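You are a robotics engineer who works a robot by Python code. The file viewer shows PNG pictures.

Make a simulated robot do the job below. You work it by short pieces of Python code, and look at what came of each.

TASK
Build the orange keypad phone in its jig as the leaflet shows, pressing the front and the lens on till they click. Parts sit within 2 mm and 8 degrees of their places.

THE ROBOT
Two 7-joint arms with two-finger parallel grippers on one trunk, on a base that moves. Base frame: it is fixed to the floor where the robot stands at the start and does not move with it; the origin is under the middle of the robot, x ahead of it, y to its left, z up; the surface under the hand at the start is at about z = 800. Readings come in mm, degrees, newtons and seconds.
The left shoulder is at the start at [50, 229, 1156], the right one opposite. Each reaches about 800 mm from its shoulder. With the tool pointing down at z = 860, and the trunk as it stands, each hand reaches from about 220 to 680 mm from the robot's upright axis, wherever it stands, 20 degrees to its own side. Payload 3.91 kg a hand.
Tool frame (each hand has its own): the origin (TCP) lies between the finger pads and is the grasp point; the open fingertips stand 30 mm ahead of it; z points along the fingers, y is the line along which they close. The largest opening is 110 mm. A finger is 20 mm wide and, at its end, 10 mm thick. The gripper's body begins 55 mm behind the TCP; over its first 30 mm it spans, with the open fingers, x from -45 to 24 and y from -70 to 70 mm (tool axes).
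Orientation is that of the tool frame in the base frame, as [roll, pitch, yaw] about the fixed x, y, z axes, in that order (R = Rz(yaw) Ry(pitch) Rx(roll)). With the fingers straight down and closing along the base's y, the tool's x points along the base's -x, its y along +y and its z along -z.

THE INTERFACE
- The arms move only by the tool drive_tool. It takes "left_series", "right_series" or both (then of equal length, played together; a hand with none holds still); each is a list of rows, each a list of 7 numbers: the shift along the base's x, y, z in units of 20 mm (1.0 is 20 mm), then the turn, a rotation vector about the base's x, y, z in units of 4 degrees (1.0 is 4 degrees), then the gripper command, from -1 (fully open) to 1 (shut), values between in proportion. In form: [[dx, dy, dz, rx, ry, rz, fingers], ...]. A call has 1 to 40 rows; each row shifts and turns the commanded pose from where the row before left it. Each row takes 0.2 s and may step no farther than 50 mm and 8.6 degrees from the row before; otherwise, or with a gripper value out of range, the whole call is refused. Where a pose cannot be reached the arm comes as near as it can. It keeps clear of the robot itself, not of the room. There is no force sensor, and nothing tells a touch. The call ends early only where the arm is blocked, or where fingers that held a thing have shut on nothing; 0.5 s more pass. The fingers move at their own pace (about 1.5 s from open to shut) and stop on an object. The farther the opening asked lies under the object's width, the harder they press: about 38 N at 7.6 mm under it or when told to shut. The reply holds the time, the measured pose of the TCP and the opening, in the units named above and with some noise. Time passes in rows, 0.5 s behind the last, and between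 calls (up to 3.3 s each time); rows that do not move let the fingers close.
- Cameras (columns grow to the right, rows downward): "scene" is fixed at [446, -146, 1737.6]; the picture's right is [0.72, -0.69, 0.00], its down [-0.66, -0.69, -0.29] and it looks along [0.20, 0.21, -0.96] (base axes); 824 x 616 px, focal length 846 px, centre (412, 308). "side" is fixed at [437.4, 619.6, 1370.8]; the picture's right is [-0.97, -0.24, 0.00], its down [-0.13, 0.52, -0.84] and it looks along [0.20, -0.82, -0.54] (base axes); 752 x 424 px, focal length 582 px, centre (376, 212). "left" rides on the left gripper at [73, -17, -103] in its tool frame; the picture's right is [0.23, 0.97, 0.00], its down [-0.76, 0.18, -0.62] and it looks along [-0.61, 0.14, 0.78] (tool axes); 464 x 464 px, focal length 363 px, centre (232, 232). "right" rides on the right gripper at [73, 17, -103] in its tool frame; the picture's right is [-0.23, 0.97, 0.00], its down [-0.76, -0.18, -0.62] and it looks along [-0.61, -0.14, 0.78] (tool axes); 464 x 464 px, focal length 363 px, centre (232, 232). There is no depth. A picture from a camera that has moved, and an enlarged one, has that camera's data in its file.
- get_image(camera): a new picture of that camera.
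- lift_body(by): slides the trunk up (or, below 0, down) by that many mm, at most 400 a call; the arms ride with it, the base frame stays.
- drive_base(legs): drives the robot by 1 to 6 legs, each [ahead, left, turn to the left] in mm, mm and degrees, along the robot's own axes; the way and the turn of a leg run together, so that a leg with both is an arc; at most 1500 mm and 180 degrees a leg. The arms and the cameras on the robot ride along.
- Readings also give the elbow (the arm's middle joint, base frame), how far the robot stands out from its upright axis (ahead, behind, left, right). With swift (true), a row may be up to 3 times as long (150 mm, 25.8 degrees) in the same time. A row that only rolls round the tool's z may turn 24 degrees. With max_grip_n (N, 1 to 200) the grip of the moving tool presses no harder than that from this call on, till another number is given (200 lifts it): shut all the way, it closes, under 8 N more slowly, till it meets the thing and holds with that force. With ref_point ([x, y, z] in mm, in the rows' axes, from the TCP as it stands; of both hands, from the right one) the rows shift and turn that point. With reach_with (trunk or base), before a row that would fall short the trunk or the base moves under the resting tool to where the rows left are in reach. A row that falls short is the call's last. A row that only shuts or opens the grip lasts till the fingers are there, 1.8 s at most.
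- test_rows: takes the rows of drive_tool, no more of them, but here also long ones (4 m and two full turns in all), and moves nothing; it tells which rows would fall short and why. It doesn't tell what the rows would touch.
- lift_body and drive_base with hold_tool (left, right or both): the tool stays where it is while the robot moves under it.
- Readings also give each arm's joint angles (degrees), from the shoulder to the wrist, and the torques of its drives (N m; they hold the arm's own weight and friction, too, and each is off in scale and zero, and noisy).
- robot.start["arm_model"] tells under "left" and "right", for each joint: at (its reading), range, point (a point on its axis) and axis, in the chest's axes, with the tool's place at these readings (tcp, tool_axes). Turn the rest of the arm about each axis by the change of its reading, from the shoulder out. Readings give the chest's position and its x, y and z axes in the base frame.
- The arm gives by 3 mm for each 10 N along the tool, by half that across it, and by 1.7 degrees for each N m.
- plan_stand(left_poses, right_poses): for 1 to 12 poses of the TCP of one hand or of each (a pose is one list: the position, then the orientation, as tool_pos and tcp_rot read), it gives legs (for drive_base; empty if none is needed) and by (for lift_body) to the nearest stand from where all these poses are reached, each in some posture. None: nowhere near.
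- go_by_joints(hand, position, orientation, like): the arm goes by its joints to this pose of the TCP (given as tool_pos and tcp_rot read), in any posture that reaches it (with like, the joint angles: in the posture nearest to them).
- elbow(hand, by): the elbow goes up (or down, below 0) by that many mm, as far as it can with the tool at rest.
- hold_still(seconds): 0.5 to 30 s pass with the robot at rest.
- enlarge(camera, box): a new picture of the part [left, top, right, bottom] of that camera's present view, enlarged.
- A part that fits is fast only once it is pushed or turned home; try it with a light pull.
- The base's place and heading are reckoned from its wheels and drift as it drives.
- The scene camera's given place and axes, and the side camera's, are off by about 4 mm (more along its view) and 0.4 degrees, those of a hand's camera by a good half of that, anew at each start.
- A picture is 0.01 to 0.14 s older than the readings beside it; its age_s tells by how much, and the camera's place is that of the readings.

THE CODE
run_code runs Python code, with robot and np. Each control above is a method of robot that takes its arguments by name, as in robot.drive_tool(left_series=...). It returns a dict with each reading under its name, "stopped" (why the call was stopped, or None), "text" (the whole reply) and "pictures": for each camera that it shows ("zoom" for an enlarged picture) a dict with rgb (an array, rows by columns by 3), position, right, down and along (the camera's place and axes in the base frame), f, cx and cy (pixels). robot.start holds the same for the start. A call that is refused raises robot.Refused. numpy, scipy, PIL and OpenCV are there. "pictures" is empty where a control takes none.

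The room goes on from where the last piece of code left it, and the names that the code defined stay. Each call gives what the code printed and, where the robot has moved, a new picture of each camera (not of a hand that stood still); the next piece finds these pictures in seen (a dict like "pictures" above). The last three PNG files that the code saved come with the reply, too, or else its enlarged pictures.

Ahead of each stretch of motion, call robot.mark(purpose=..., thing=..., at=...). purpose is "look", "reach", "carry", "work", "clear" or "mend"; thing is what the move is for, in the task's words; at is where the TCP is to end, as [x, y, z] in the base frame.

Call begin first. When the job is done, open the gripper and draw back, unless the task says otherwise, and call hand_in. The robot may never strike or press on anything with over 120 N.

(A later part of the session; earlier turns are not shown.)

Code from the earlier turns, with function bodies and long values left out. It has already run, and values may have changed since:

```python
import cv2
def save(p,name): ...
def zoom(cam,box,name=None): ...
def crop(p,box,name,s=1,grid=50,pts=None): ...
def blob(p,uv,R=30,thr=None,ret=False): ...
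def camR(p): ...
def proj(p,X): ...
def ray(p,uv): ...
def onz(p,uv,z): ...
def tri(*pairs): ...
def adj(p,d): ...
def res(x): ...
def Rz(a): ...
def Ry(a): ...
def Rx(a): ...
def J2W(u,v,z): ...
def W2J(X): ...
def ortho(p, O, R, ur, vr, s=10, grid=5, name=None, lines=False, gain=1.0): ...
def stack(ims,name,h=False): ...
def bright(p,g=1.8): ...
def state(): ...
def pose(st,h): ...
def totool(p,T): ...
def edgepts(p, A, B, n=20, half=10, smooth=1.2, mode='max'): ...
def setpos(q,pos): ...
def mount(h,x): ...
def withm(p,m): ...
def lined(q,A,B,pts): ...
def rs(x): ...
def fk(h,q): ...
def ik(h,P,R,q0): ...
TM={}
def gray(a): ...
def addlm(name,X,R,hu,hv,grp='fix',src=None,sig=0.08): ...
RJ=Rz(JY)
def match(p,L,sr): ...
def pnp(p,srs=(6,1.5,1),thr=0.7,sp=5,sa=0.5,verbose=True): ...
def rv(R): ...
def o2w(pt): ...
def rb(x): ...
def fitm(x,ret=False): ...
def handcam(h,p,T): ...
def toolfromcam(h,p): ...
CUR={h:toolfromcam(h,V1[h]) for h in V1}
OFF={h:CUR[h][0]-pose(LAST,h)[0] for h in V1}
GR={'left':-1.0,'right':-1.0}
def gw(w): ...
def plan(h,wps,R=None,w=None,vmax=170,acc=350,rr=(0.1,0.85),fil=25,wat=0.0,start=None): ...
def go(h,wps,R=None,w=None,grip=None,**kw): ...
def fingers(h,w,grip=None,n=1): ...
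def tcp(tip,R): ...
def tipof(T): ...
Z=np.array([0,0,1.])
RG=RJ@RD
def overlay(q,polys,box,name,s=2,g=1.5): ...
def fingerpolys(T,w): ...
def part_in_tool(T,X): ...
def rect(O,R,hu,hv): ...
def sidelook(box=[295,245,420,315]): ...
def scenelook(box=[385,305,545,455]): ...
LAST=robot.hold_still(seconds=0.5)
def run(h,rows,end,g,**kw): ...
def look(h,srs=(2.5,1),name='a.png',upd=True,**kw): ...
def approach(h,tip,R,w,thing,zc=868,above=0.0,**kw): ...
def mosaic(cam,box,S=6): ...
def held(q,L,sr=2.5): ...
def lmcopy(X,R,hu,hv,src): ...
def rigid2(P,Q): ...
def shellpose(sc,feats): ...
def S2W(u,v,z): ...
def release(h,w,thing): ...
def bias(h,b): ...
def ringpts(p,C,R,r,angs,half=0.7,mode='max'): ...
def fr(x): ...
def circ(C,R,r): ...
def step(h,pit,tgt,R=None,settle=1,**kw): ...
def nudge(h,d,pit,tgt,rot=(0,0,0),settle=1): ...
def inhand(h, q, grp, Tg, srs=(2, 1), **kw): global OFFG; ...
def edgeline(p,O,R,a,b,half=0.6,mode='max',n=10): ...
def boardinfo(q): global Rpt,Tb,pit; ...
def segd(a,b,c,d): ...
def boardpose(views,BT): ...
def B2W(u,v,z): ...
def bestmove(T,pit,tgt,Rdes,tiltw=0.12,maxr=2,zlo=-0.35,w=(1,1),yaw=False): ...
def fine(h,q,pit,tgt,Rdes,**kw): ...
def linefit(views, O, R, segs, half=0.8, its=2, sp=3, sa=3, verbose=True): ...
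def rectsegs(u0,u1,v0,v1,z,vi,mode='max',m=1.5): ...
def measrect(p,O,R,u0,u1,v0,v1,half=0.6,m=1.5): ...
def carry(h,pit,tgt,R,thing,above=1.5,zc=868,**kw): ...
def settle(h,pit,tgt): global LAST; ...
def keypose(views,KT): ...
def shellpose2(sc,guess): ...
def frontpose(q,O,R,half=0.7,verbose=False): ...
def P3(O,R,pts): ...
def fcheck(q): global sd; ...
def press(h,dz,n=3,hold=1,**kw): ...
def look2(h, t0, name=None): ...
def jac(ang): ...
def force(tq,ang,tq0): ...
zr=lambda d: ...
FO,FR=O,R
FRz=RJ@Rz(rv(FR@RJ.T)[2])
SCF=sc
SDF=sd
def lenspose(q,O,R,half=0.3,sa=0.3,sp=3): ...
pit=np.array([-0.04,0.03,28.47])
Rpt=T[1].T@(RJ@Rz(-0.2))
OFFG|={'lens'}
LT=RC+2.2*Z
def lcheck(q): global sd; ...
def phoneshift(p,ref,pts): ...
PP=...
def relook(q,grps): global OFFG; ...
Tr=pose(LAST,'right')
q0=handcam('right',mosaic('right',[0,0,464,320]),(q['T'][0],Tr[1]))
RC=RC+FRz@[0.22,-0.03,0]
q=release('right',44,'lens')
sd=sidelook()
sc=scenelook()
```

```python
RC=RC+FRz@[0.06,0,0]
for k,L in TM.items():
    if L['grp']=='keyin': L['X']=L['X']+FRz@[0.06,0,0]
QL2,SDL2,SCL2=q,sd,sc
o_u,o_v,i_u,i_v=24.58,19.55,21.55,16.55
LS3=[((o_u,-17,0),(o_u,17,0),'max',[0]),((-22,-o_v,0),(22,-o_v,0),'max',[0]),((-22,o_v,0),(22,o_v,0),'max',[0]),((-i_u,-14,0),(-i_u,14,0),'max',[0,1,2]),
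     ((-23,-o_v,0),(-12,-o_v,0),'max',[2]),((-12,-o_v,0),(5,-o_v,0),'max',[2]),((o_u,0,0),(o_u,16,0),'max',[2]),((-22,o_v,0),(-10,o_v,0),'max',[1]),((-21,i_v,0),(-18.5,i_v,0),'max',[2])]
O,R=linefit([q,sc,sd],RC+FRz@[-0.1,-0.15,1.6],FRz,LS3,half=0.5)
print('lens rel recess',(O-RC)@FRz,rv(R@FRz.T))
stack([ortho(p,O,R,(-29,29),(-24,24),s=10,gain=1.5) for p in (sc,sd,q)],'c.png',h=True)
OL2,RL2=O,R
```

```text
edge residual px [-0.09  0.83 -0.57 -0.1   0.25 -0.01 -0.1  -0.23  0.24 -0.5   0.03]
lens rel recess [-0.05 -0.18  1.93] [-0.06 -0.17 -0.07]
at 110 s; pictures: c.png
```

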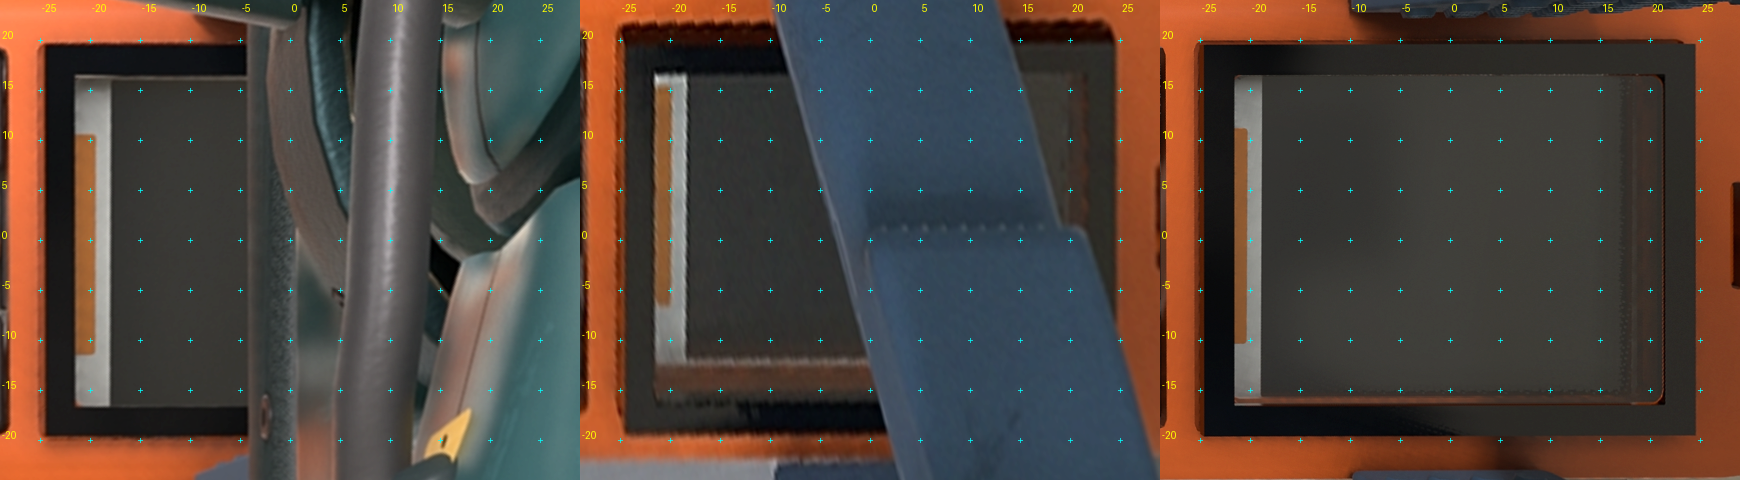

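```python
CUR['right']=q['T'];t,R0=CUR['right'];g=GR['right'];g2=gw(14)
zt=tipof(q['T'])[2];dz=zt-(824.4-5.0)
dxy=RJ@np.array([-0.1,0.35,0])
robot.mark(purpose='work',thing='lens',at=[float(v) for v in t+dxy-(zt-824.4)*Z-OFF['right']])
zr=lambda d,g:[0,0,float(d/20),0,0,0,g]
rows=[zr(2.5,g),zr(3,g),[float(dxy[0]/20),float(dxy[1]/20),1.0/20,0,0,0,g],zr(0,g2),zr(-2.5,g2),zr(-2.5,g2)]+[zr(-(dz+1.5)/4,g2)]*4+[zr(0,g2)]
run('right',rows,(t+dxy-dz*Z,R0),g2)
q=look2('right',t)
print('force',force(LAST['right_joint torques'],LAST['right_joint angles'],np.mean([[13.78,-0.28,7.05,1.65,-0.13,0.12,0.05],[13.59,-0.36,6.92,1.5,-0.18,0.07,0.06],[14.05,-0.75,6.66,1.69,-0.1,0.14,0.11]],0)),'tip',(tipof(q['T'])-RC)@FRz)
crop(bright(q,1.5),[800,500,2000,1500],'a.png',s=1,grid=200)
sd=sidelook();crop(bright(sd,1.4),[100,100,500,400],'b.png',s=3,grid=100)
sc=scenelook();phoneshift(sd,SDF,PP);phoneshift(sc,SCF,PP)
stack([ortho(p,RC+0.5*Z,FRz,(-29,29),(-24,24),s=10,gain=1.5) for p in (sc,sd,q)],'c.png',h=True)
```

```text
11 rows; t 114.5 stopped None read-aim [-0.35 -0.75  4.5 ] [ 0.04 -0.17 -0.01] width 14.7 chest [192.7, 1.1, 1154.8]
pnp [-1.04 -0.2  -0.52  0.11  0.07  0.11] sTL:0.15 scr0:0.13 scr1:0.11 scr12:0.13 scr13:0.03 ikG:0.02 ikR:0.06 ik0:0.02 ik1:0.00 ik2:0.02 ik5:0.04
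tool [646.42 -36.74 854.01] [ 0.42 -0.12  0.03] true-read [ 3.62 -0.64 -2.89] [0.11 0.07 0.11] force~ 0.7157480145367575 [9.93, -0.71, 3.6, 1.07, -0.27, -0.37, 0.05]
force [-1.05 -1.92 11.57] tip [-1.12 -0.1   0.5 ]
side G (array([0.37, 0.12]), 0.99)
side R (array([0.34, 0.13]), 0.99)
side star (array([0.39, 0.05]), 0.99)
side hash (array([0.37, 0.11]), 0.99)
side slot (array([0.31, 0.29]), 0.96)
scene G (array([0.38, 0.03]), 1.0)
scene R (array([0.37, 0.01]), 1.0)
scene star (array([0.4 , 0.02]), 1.0)
scene hash (array([0.38, 0.02]), 1.0)
scene slot None
at 133 s; pictures: scene, right, side, a.png, b.png, c.png
```

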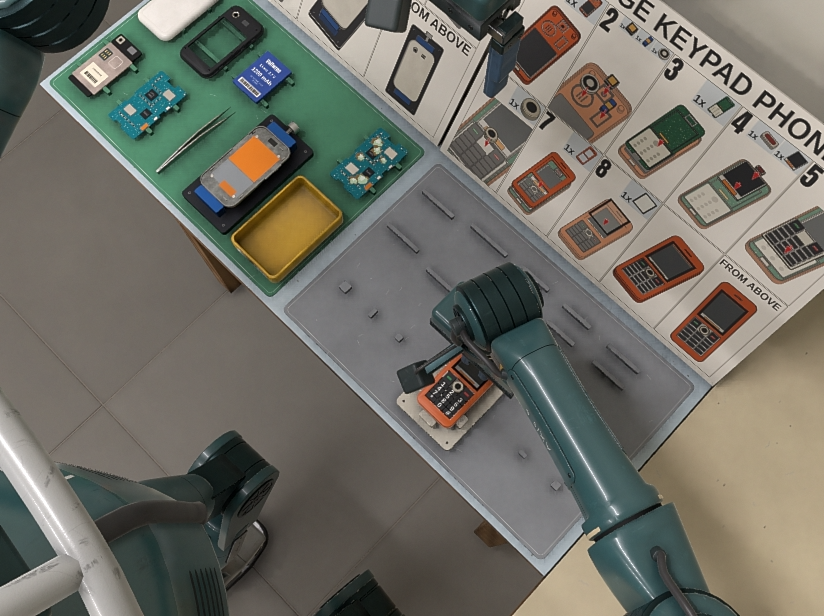

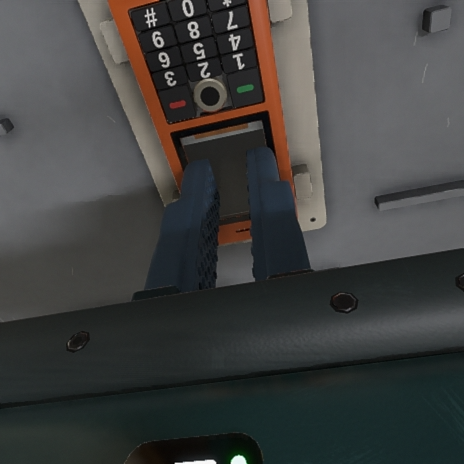

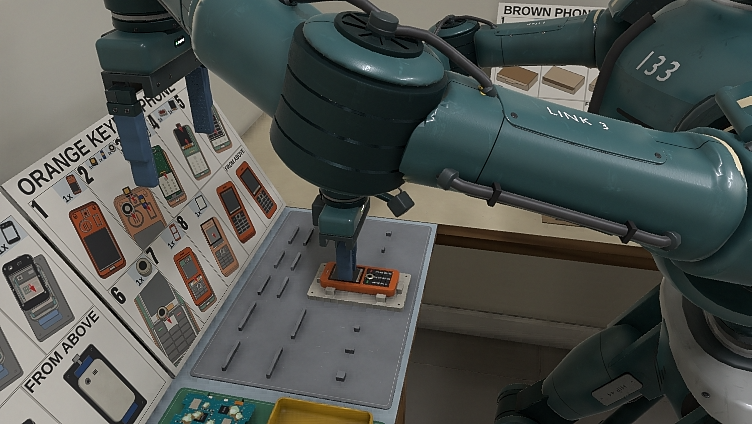

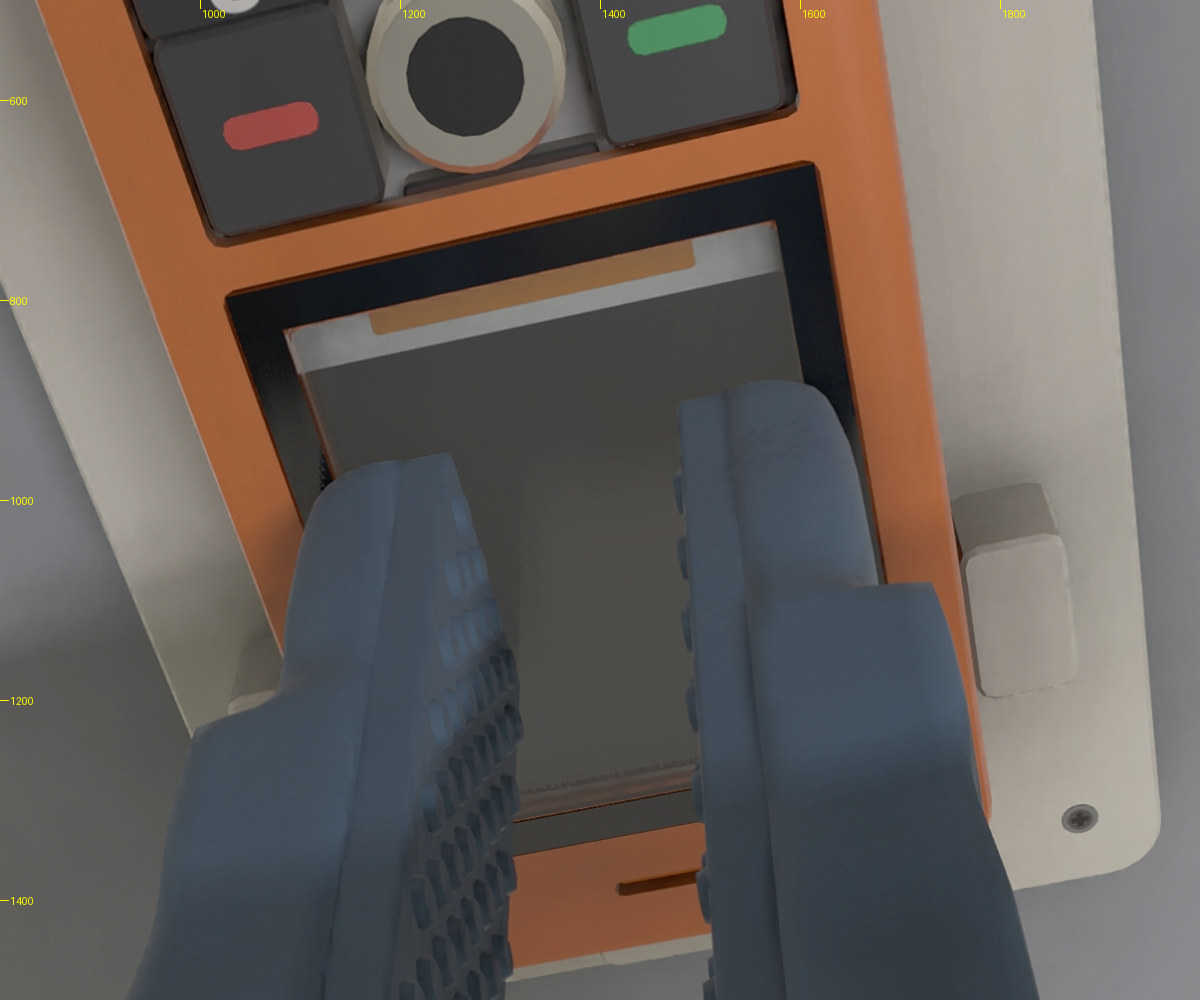

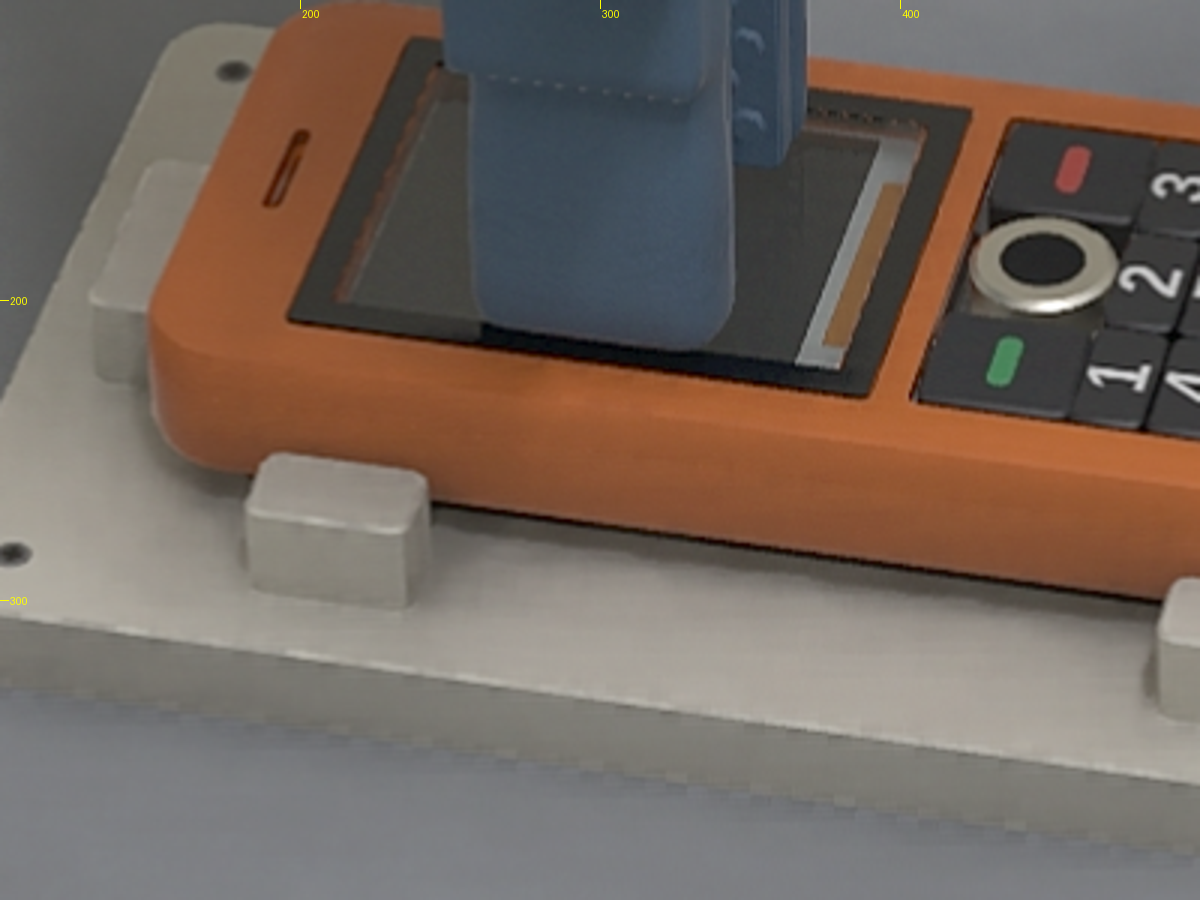

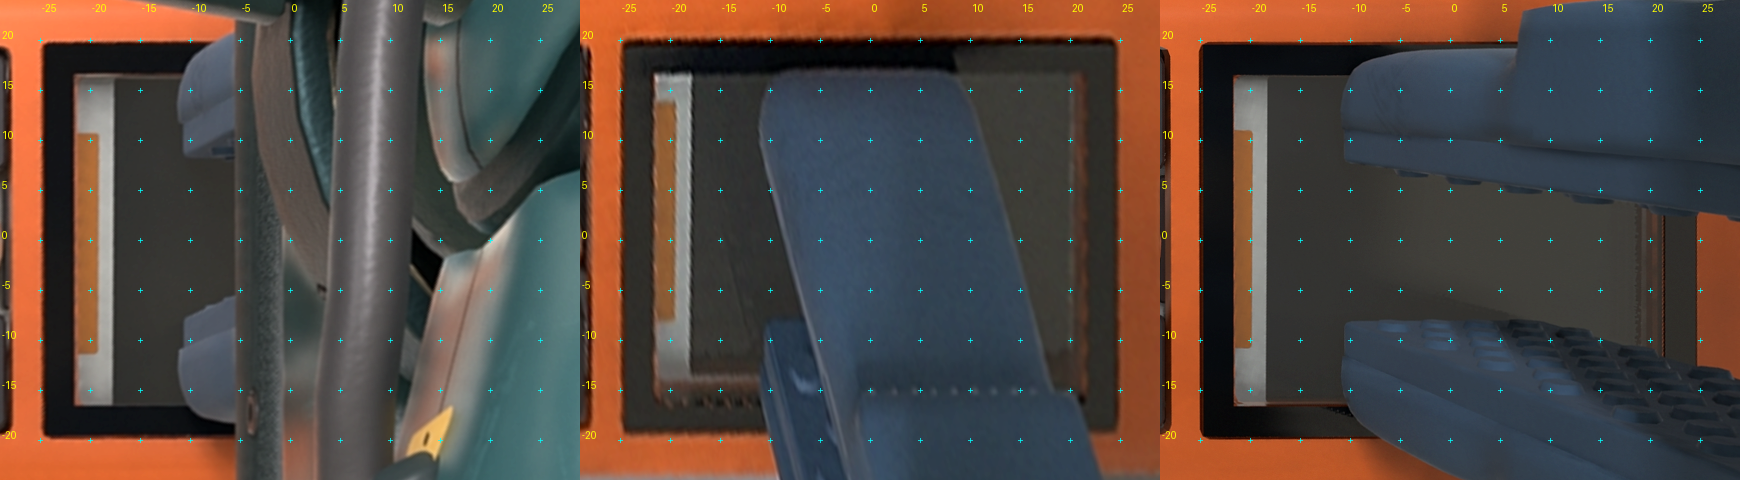

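```python
SDL3,SCL3,QL3=sd,sc,q
sd=sidelook();phoneshift(sd,SDF,PP)
print('change since press picture',np.abs(cv2.GaussianBlur(sd['rgb'].astype(np.float32)-SDL3['rgb'],(0,0),2)).max())
t,R0=CUR['right'];g=GR['right']
robot.mark(purpose='clear',thing='lens',at=[float(v) for v in t+35*Z-OFF['right']])
run('right',[zr(2.5,g),zr(4.5,g),zr(8,g),zr(10,-1.0),zr(7,-1.0),zr(3,-1.0)],(t+35*Z,R0),-1.0)
q=look('right',name=None)
crop(bright(q,1.5),[600,0,2000,1300],'a.png',s=0.9,grid=200)
sd=sidelook();crop(bright(sd,1.4),[0,0,750,420],'b.png',s=2,grid=100)
sc=scenelook();phoneshift(sd,SDF,PP);phoneshift(sc,SCF,PP)
stack([ortho(p,RC+0.5*Z,FRz,(-29,29),(-24,24),s=10,gain=1.5) for p in (sc,sd,q)],'c.png',h=True)
```

```text
side G (array([0.39, 0.07]), 0.99)
side R (array([0.36, 0.13]), 0.99)
side star (array([0.43, 0.  ]), 0.99)
side hash (array([0.4 , 0.09]), 0.99)
side slot (array([0.33, 0.31]), 0.97)
change since press picture 10.006946
6 rows; t 139.2 stopped None read-aim [-0.95 -1.05  1.1 ] [ 0.24 -0.17 -0.01] width 109.7 chest [193.0, 1.3, 1154.7]
pnp [-0.65  0.23 -1.42 -0.14 -0.11  0.01] sTL:0.04 sTR:0.11 scr0:0.16 scr1:0.11 scr10:0.20 scr12:0.22 ikG:0.05 ikR:0.03 ik0:0.07 ik1:0.03 ik2:0.00 fslot:0.17
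tool [646.05 -37.61 884.26] [ 0.37 -0.29 -0.07] true-aim [-1.39 -1.06 -0.14] [ 0.09 -0.27  0.  ] true-read [ 3.85 -1.21 -4.24] [-0.14 -0.11  0.01] [80.9, 21.0, -92.4, 93.4, -98.9, 84.5, -108.7] [13.72, -0.5, 6.66, 1.19, -0.15, 0.11, 0.1]
side G (array([ 0.54, -0.07]), 0.99)
side R (array([ 0.53, -0.12]), 0.99)
side star (array([ 0.57, -0.07]), 0.98)
side hash (array([ 0.52, -0.03]), 0.99)
side slot (array([ 0.53, -0.04]), 0.94)
scene G (array([ 0.57, -0.07]), 0.99)
scene R (array([ 0.53, -0.05]), 1.0)
scene star (array([ 0.56, -0.06]), 0.99)
scene hash (array([ 0.53, -0.04]), 0.99)
scene slot None
at 139 s; pictures: scene, right, side, a.png, b.png, c.png
```

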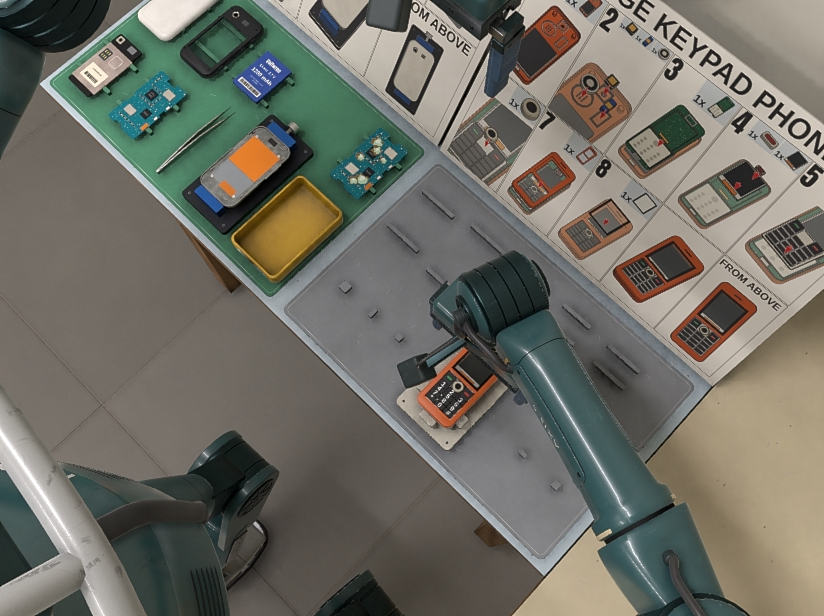

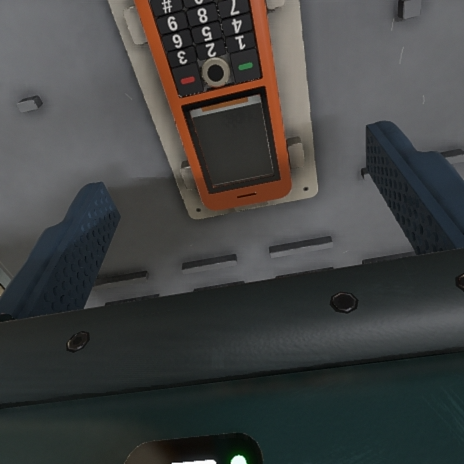

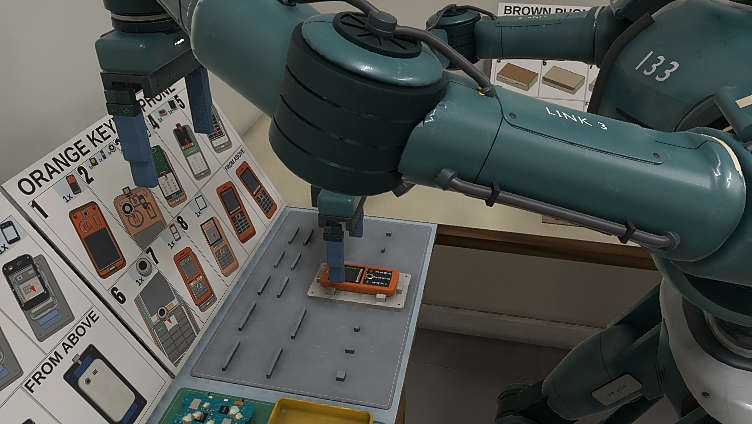

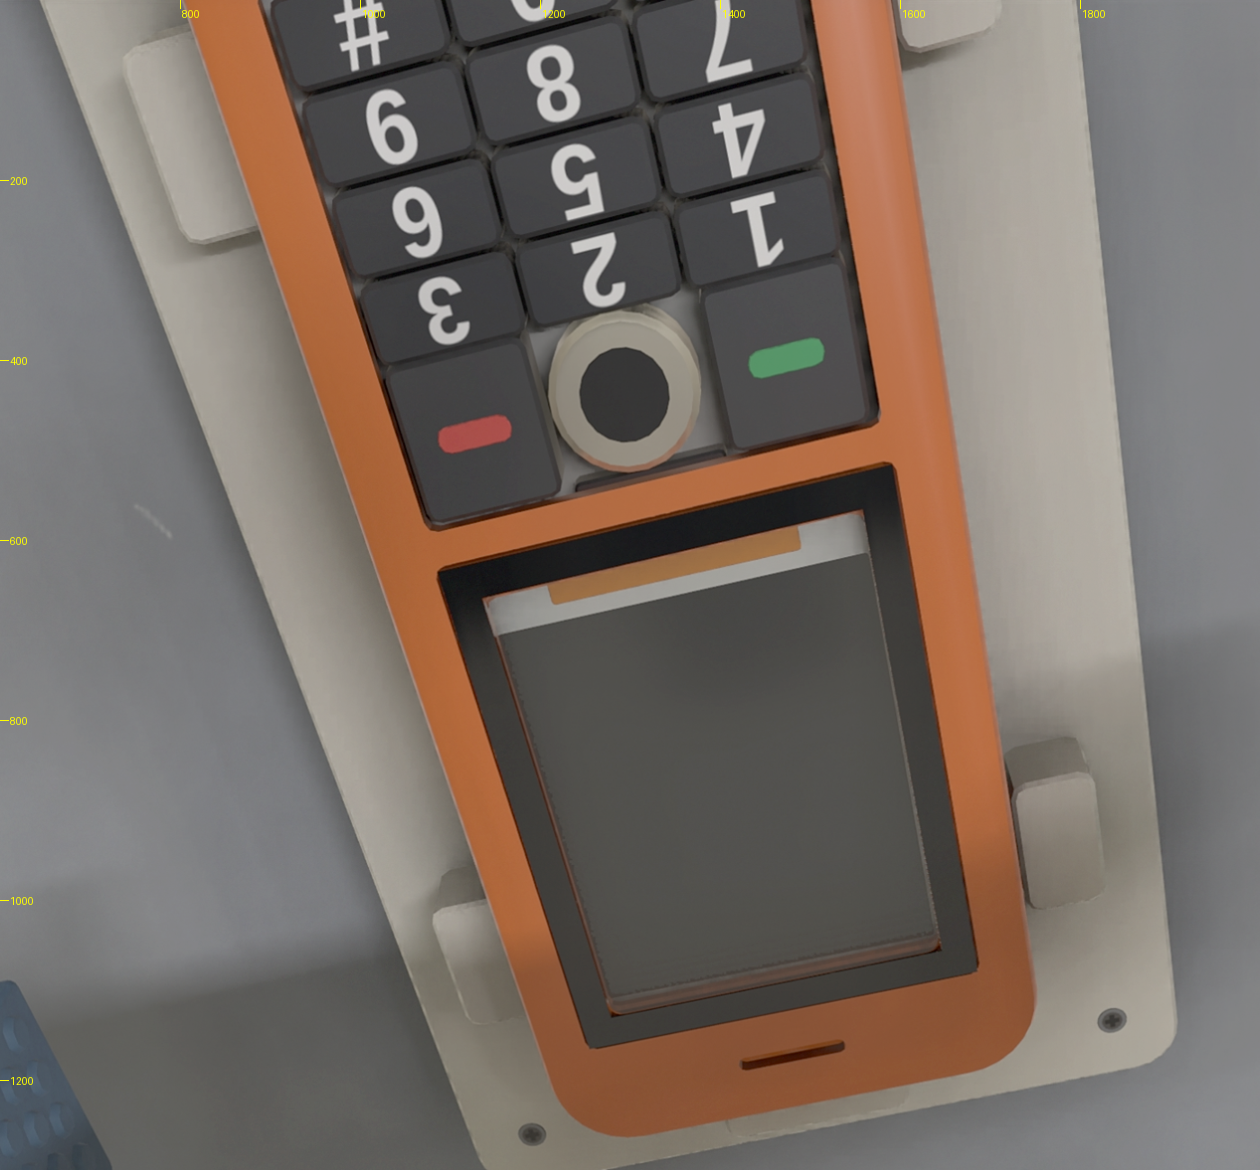

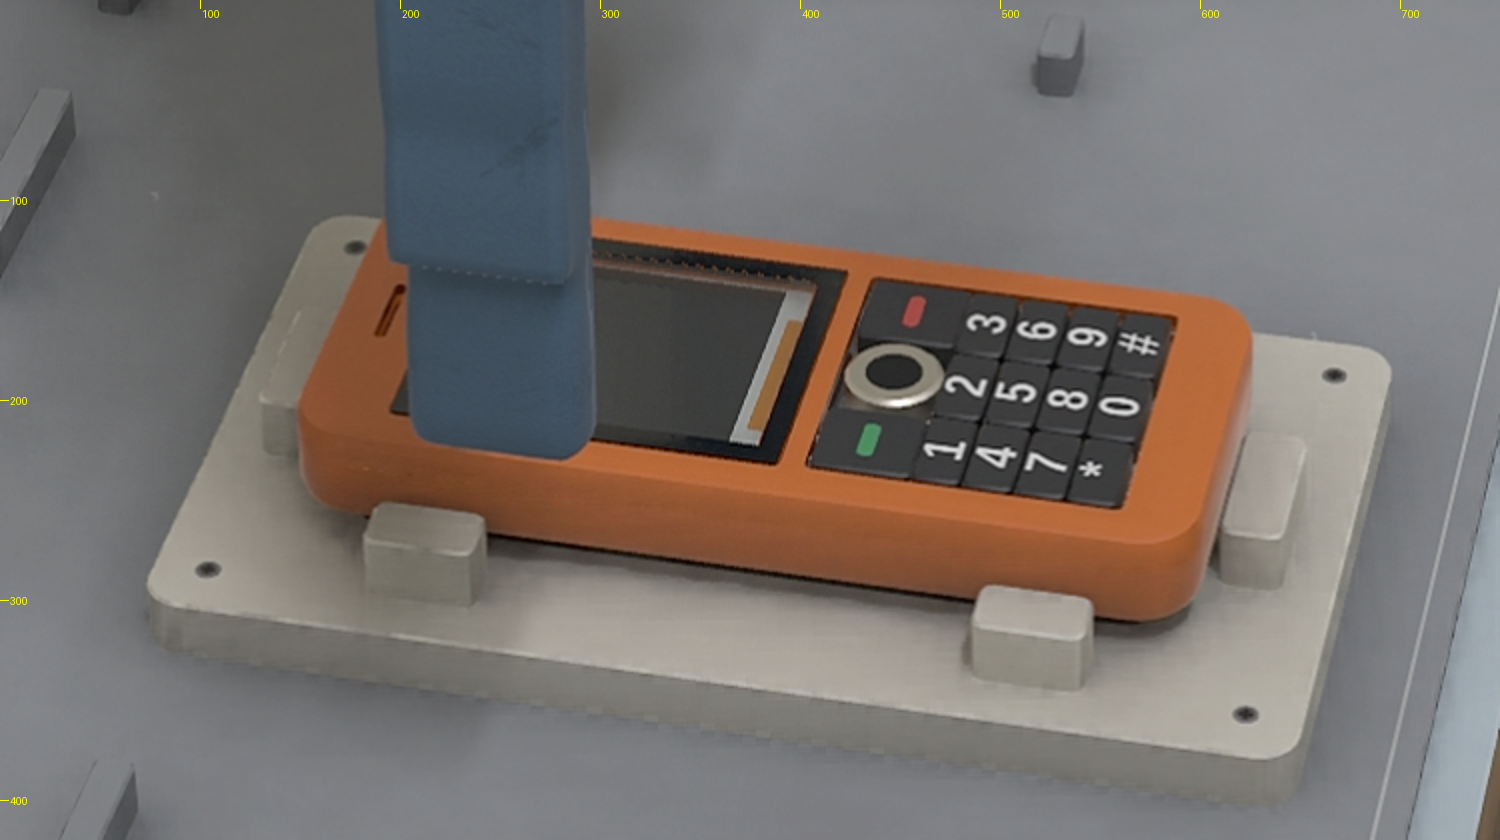

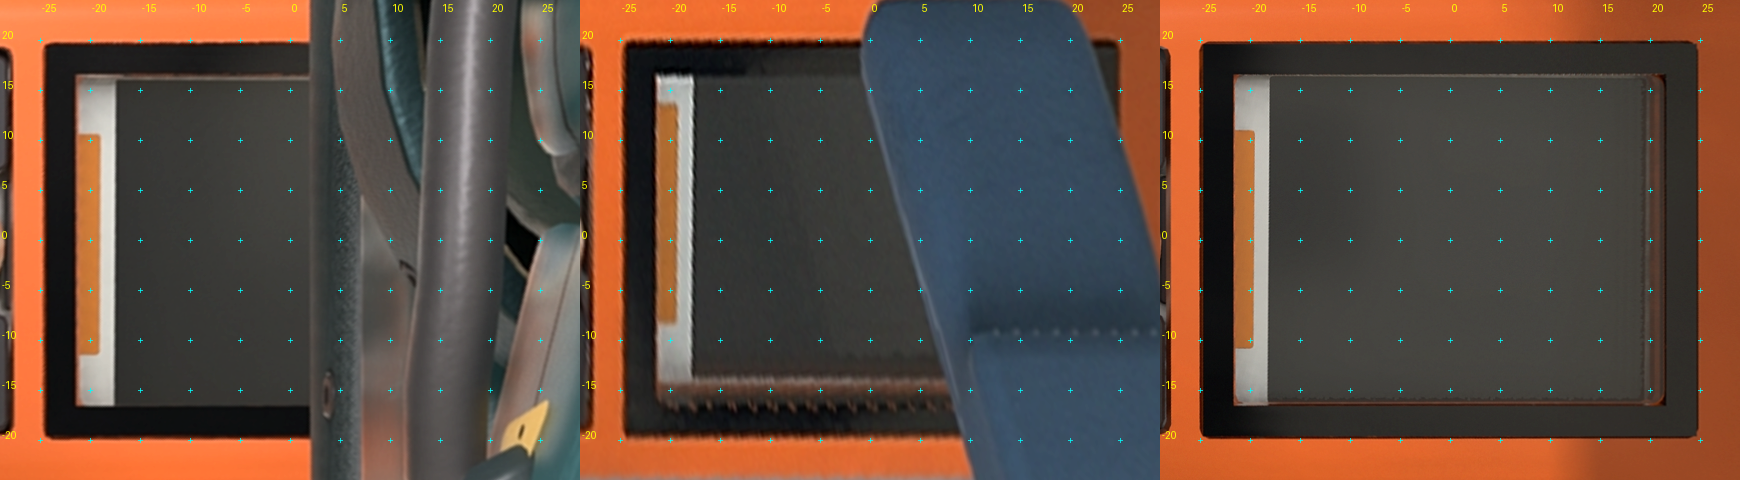

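```python
RC=RC+FRz@[0.26,-0.02,0]
LS4=[((-i_u,-14,0),(-i_u,14,0),'max',[0,1,2]),((-21,i_v,0),(-18.5,i_v,0),'max',[0,2]),((-21,-i_v,0),(-18.5,-i_v,0),'max',[1]),((i_u,-14,0),(i_u,14,0),'max',[0])]
q2=relook(q,['fix'])
O,R=linefit([q2,sc,sd],RC+FRz@[0,0,0.3],FRz,LS4,half=0.4,sa=0.5)
e=(O-RC)@FRz;print('lens rel recess',e,rv(R@FRz.T))
assert e[2]<0.7
c=CUR['right'][0];aim=np.array([610,-215,1010.])
rows,end,g=plan('right',[c+[0,-10,50],aim],RG,vmax=220,fil=40)
tx=robot.test_rows(right_series=rows)['text'];print(tx);assert 'every row' in tx
robot.mark(purpose='clear',thing='orange keypad phone',at=[float(v) for v in aim-OFF['right']])
run('right',rows,end,g)
sc=scenelook();sd=sidelook();phoneshift(sd,SDF,PP);phoneshift(sc,SCF,PP)
stack([ortho(sc,J2W(0,0,823.5),RJ,(-72,72),(-38,38),s=10,gain=1.2),ortho(sd,J2W(0,0,823.5),RJ,(-72,72),(-30,30),s=10,gain=1.4)],'a.png')
crop(bright(sd,1.4),[0,0,750,420],'b.png',s=2,grid=100)
s0=robot.start['pictures']['scene']['rgb'].astype(np.uint8);s1=robot.get_image(camera='scene')['pictures']['scene']['rgb'].astype(np.uint8)
stack([s0,s1],'c.png',h=True)
```

```text
pnp [ 0.24  0.01 -0.1  -0.01  0.02  0.02] sTL:0.02 sTR:0.01 scr0:0.08 scr1:0.05 scr10:0.20 scr12:0.13
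edge residual px [-0.25  0.26  0.27 -0.04  0.09  0.23 -0.  ]
lens rel recess [-0.17  0.1   0.38] [0.5  0.15 0.29]
every row is in reach
11 rows; t 141.8 stopped None read-aim [1.  0.7 0.2] [-0.01  0.2  -0.18] width 109.7 chest [193.3, 1.9, 1156.8]
side G (array([ 0.55, -0.09]), 0.99)
side R (array([ 0.53, -0.11]), 0.99)
side star (array([ 0.57, -0.07]), 0.98)
side hash (array([ 0.53, -0.03]), 0.98)
side slot (array([ 0.53, -0.04]), 0.99)
scene G (array([ 0.57, -0.08]), 0.99)
scene R (array([ 0.53, -0.08]), 1.0)
scene star (array([ 0.57, -0.06]), 0.99)
scene hash (array([ 0.54, -0.04]), 0.99)
scene slot (array([ 0.5 , -0.01]), 0.99)
at 142 s; pictures: scene, right, side, a.png, b.png, c.png
```

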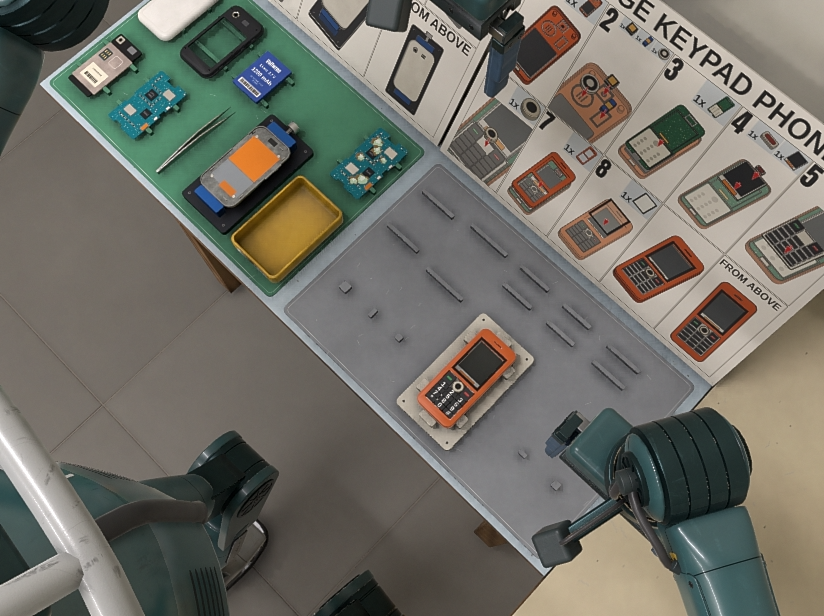

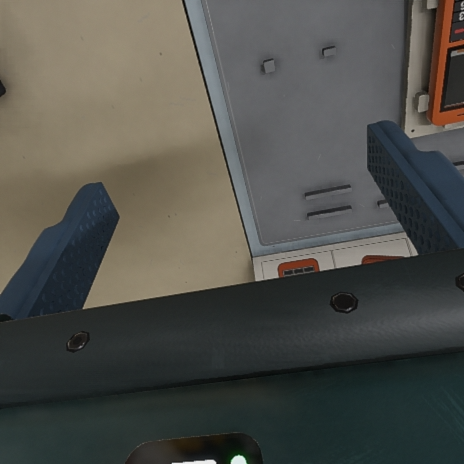

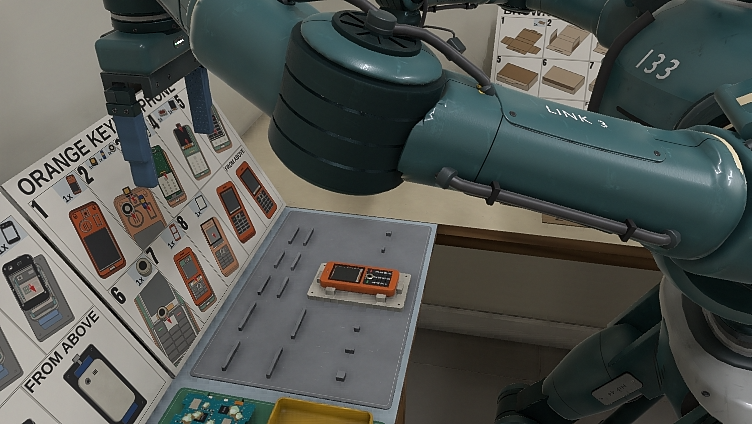

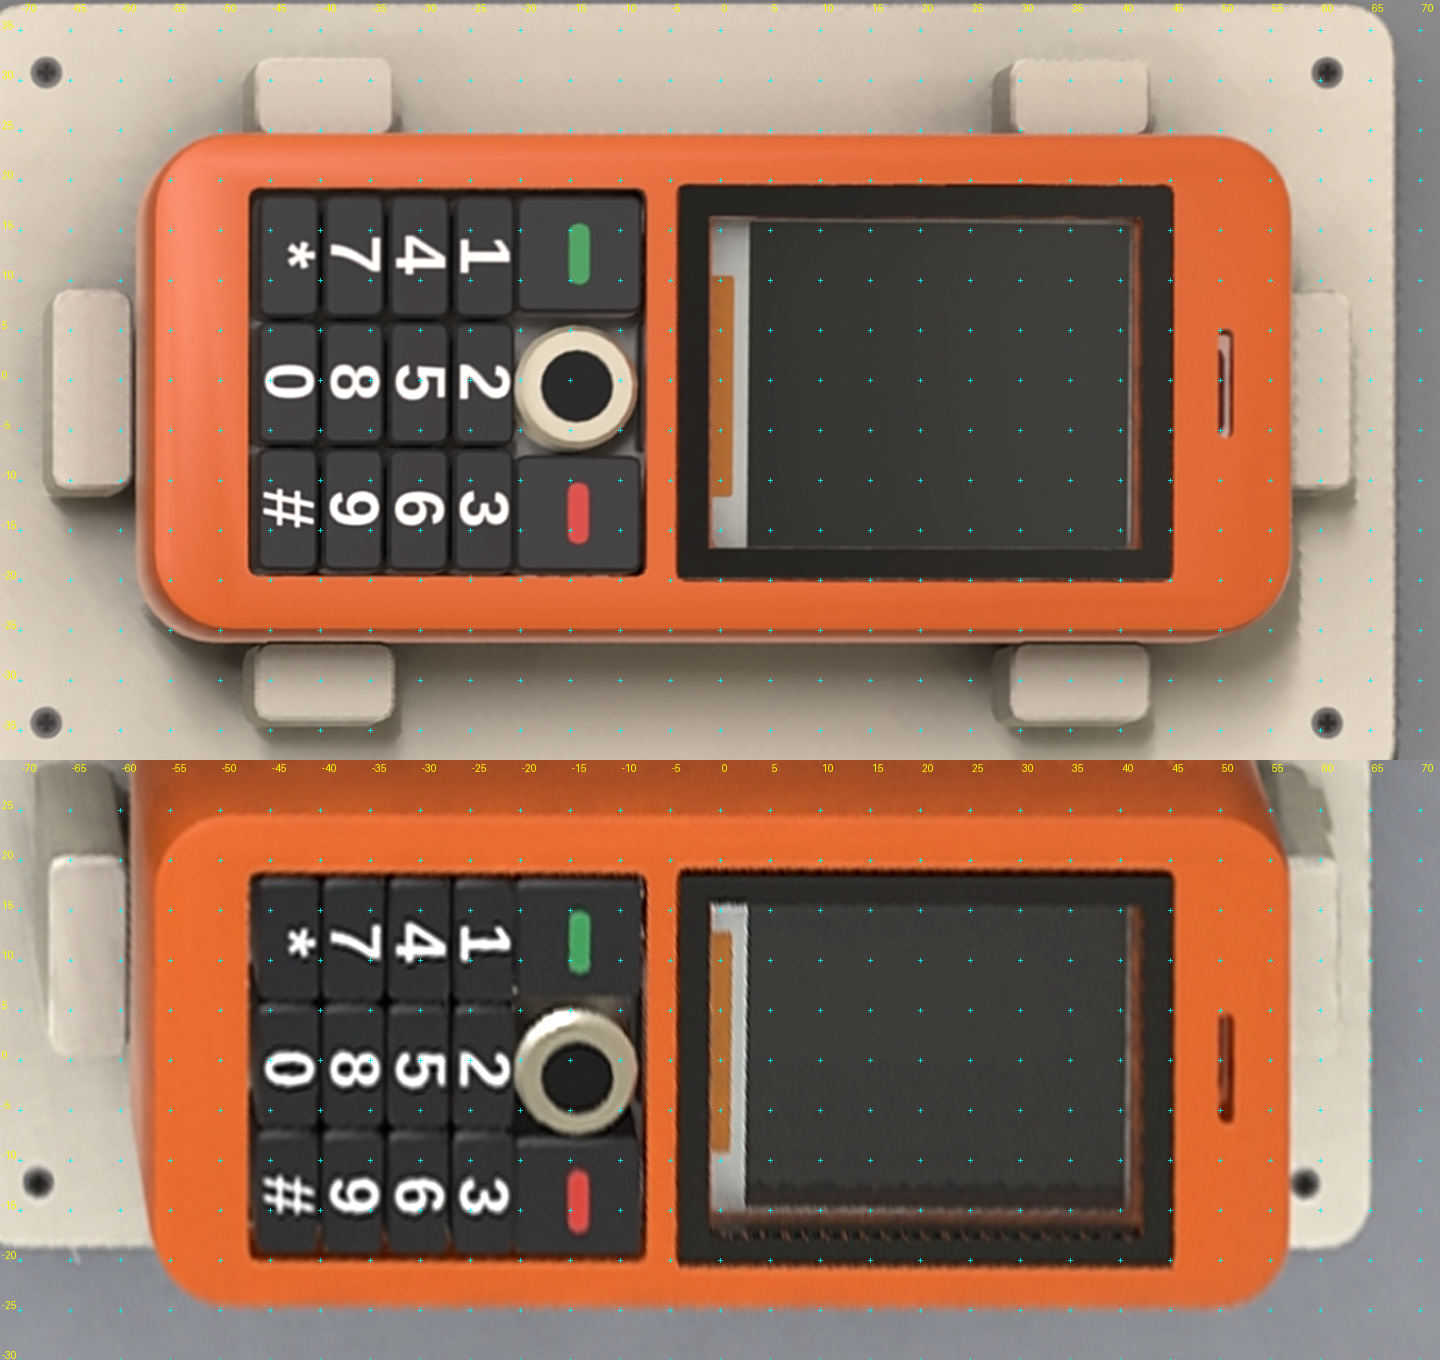

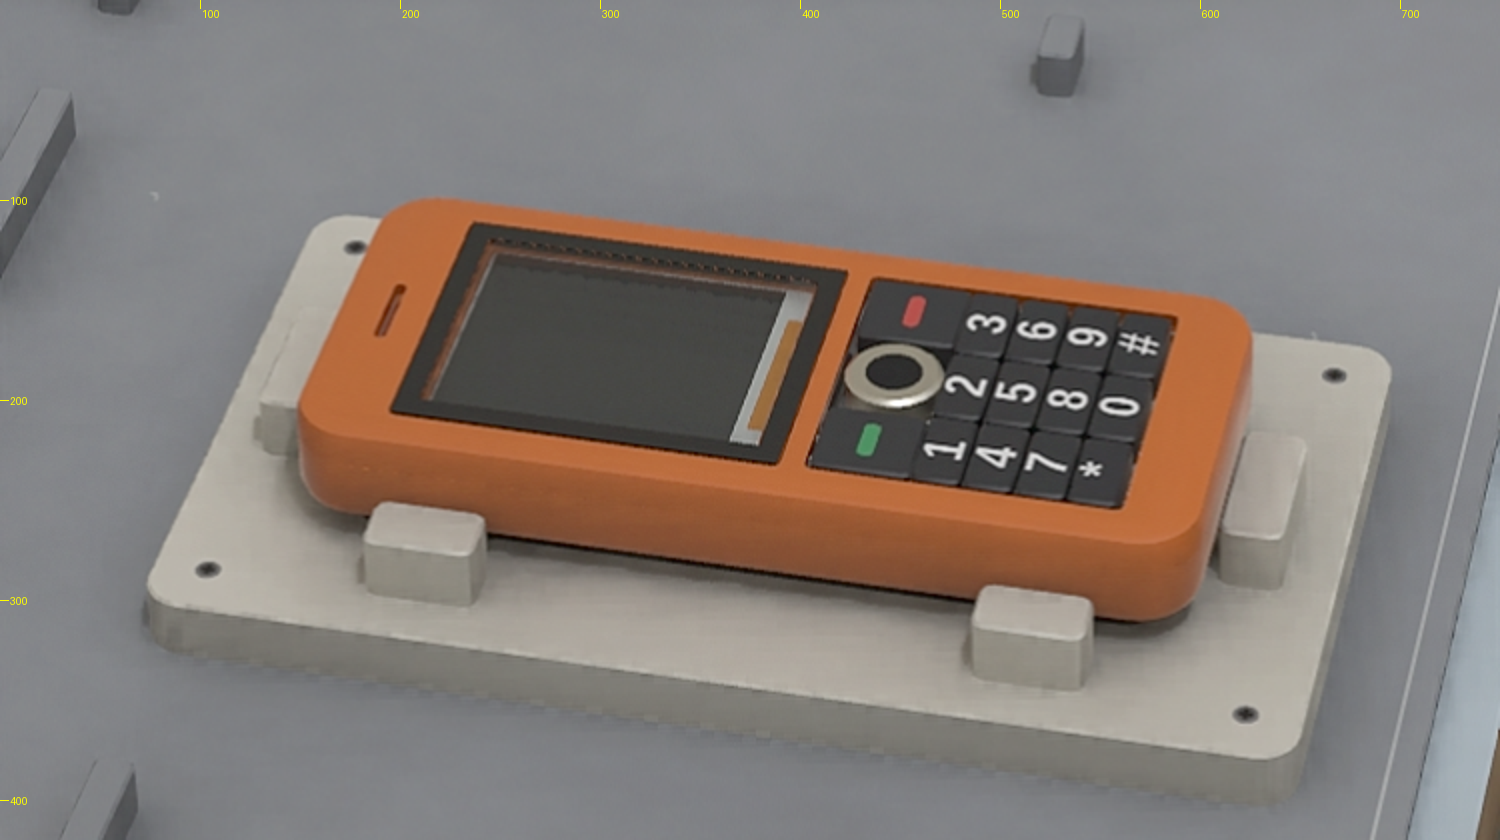

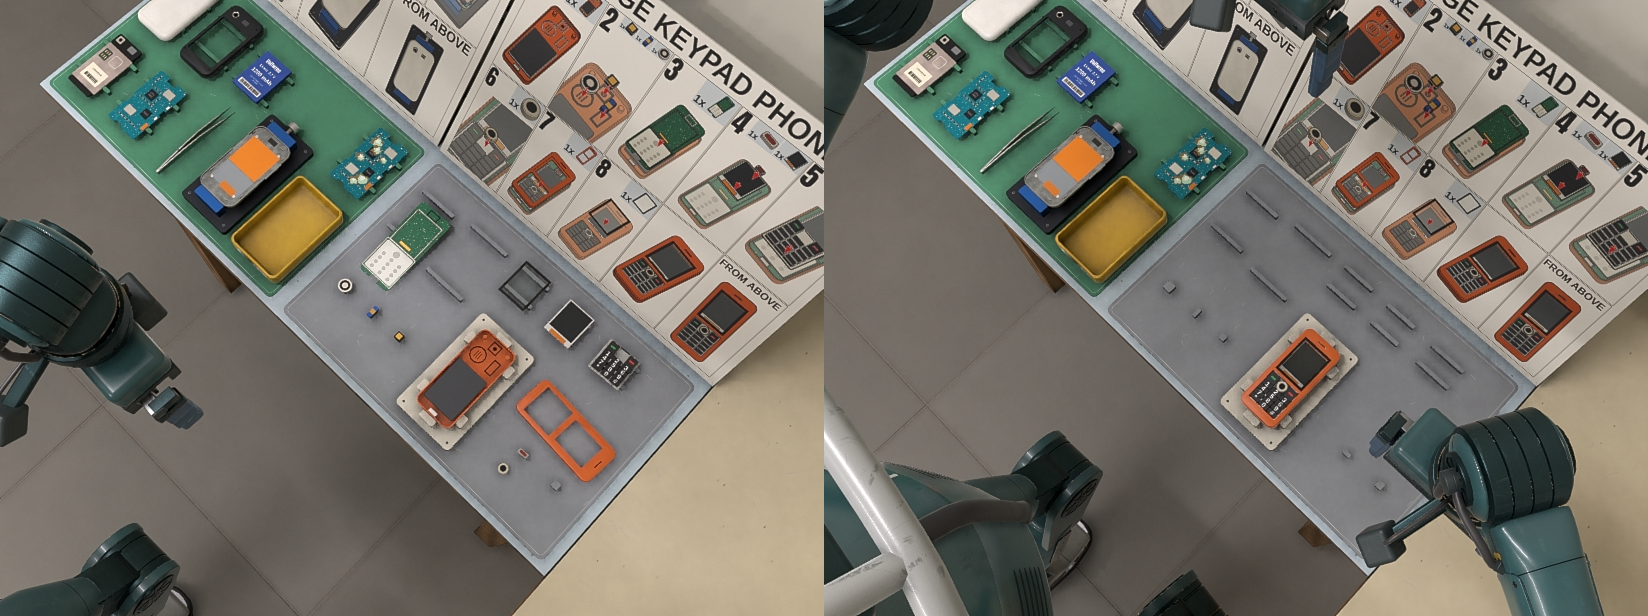

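Request:
hand_in()

```text
Handed in.
```

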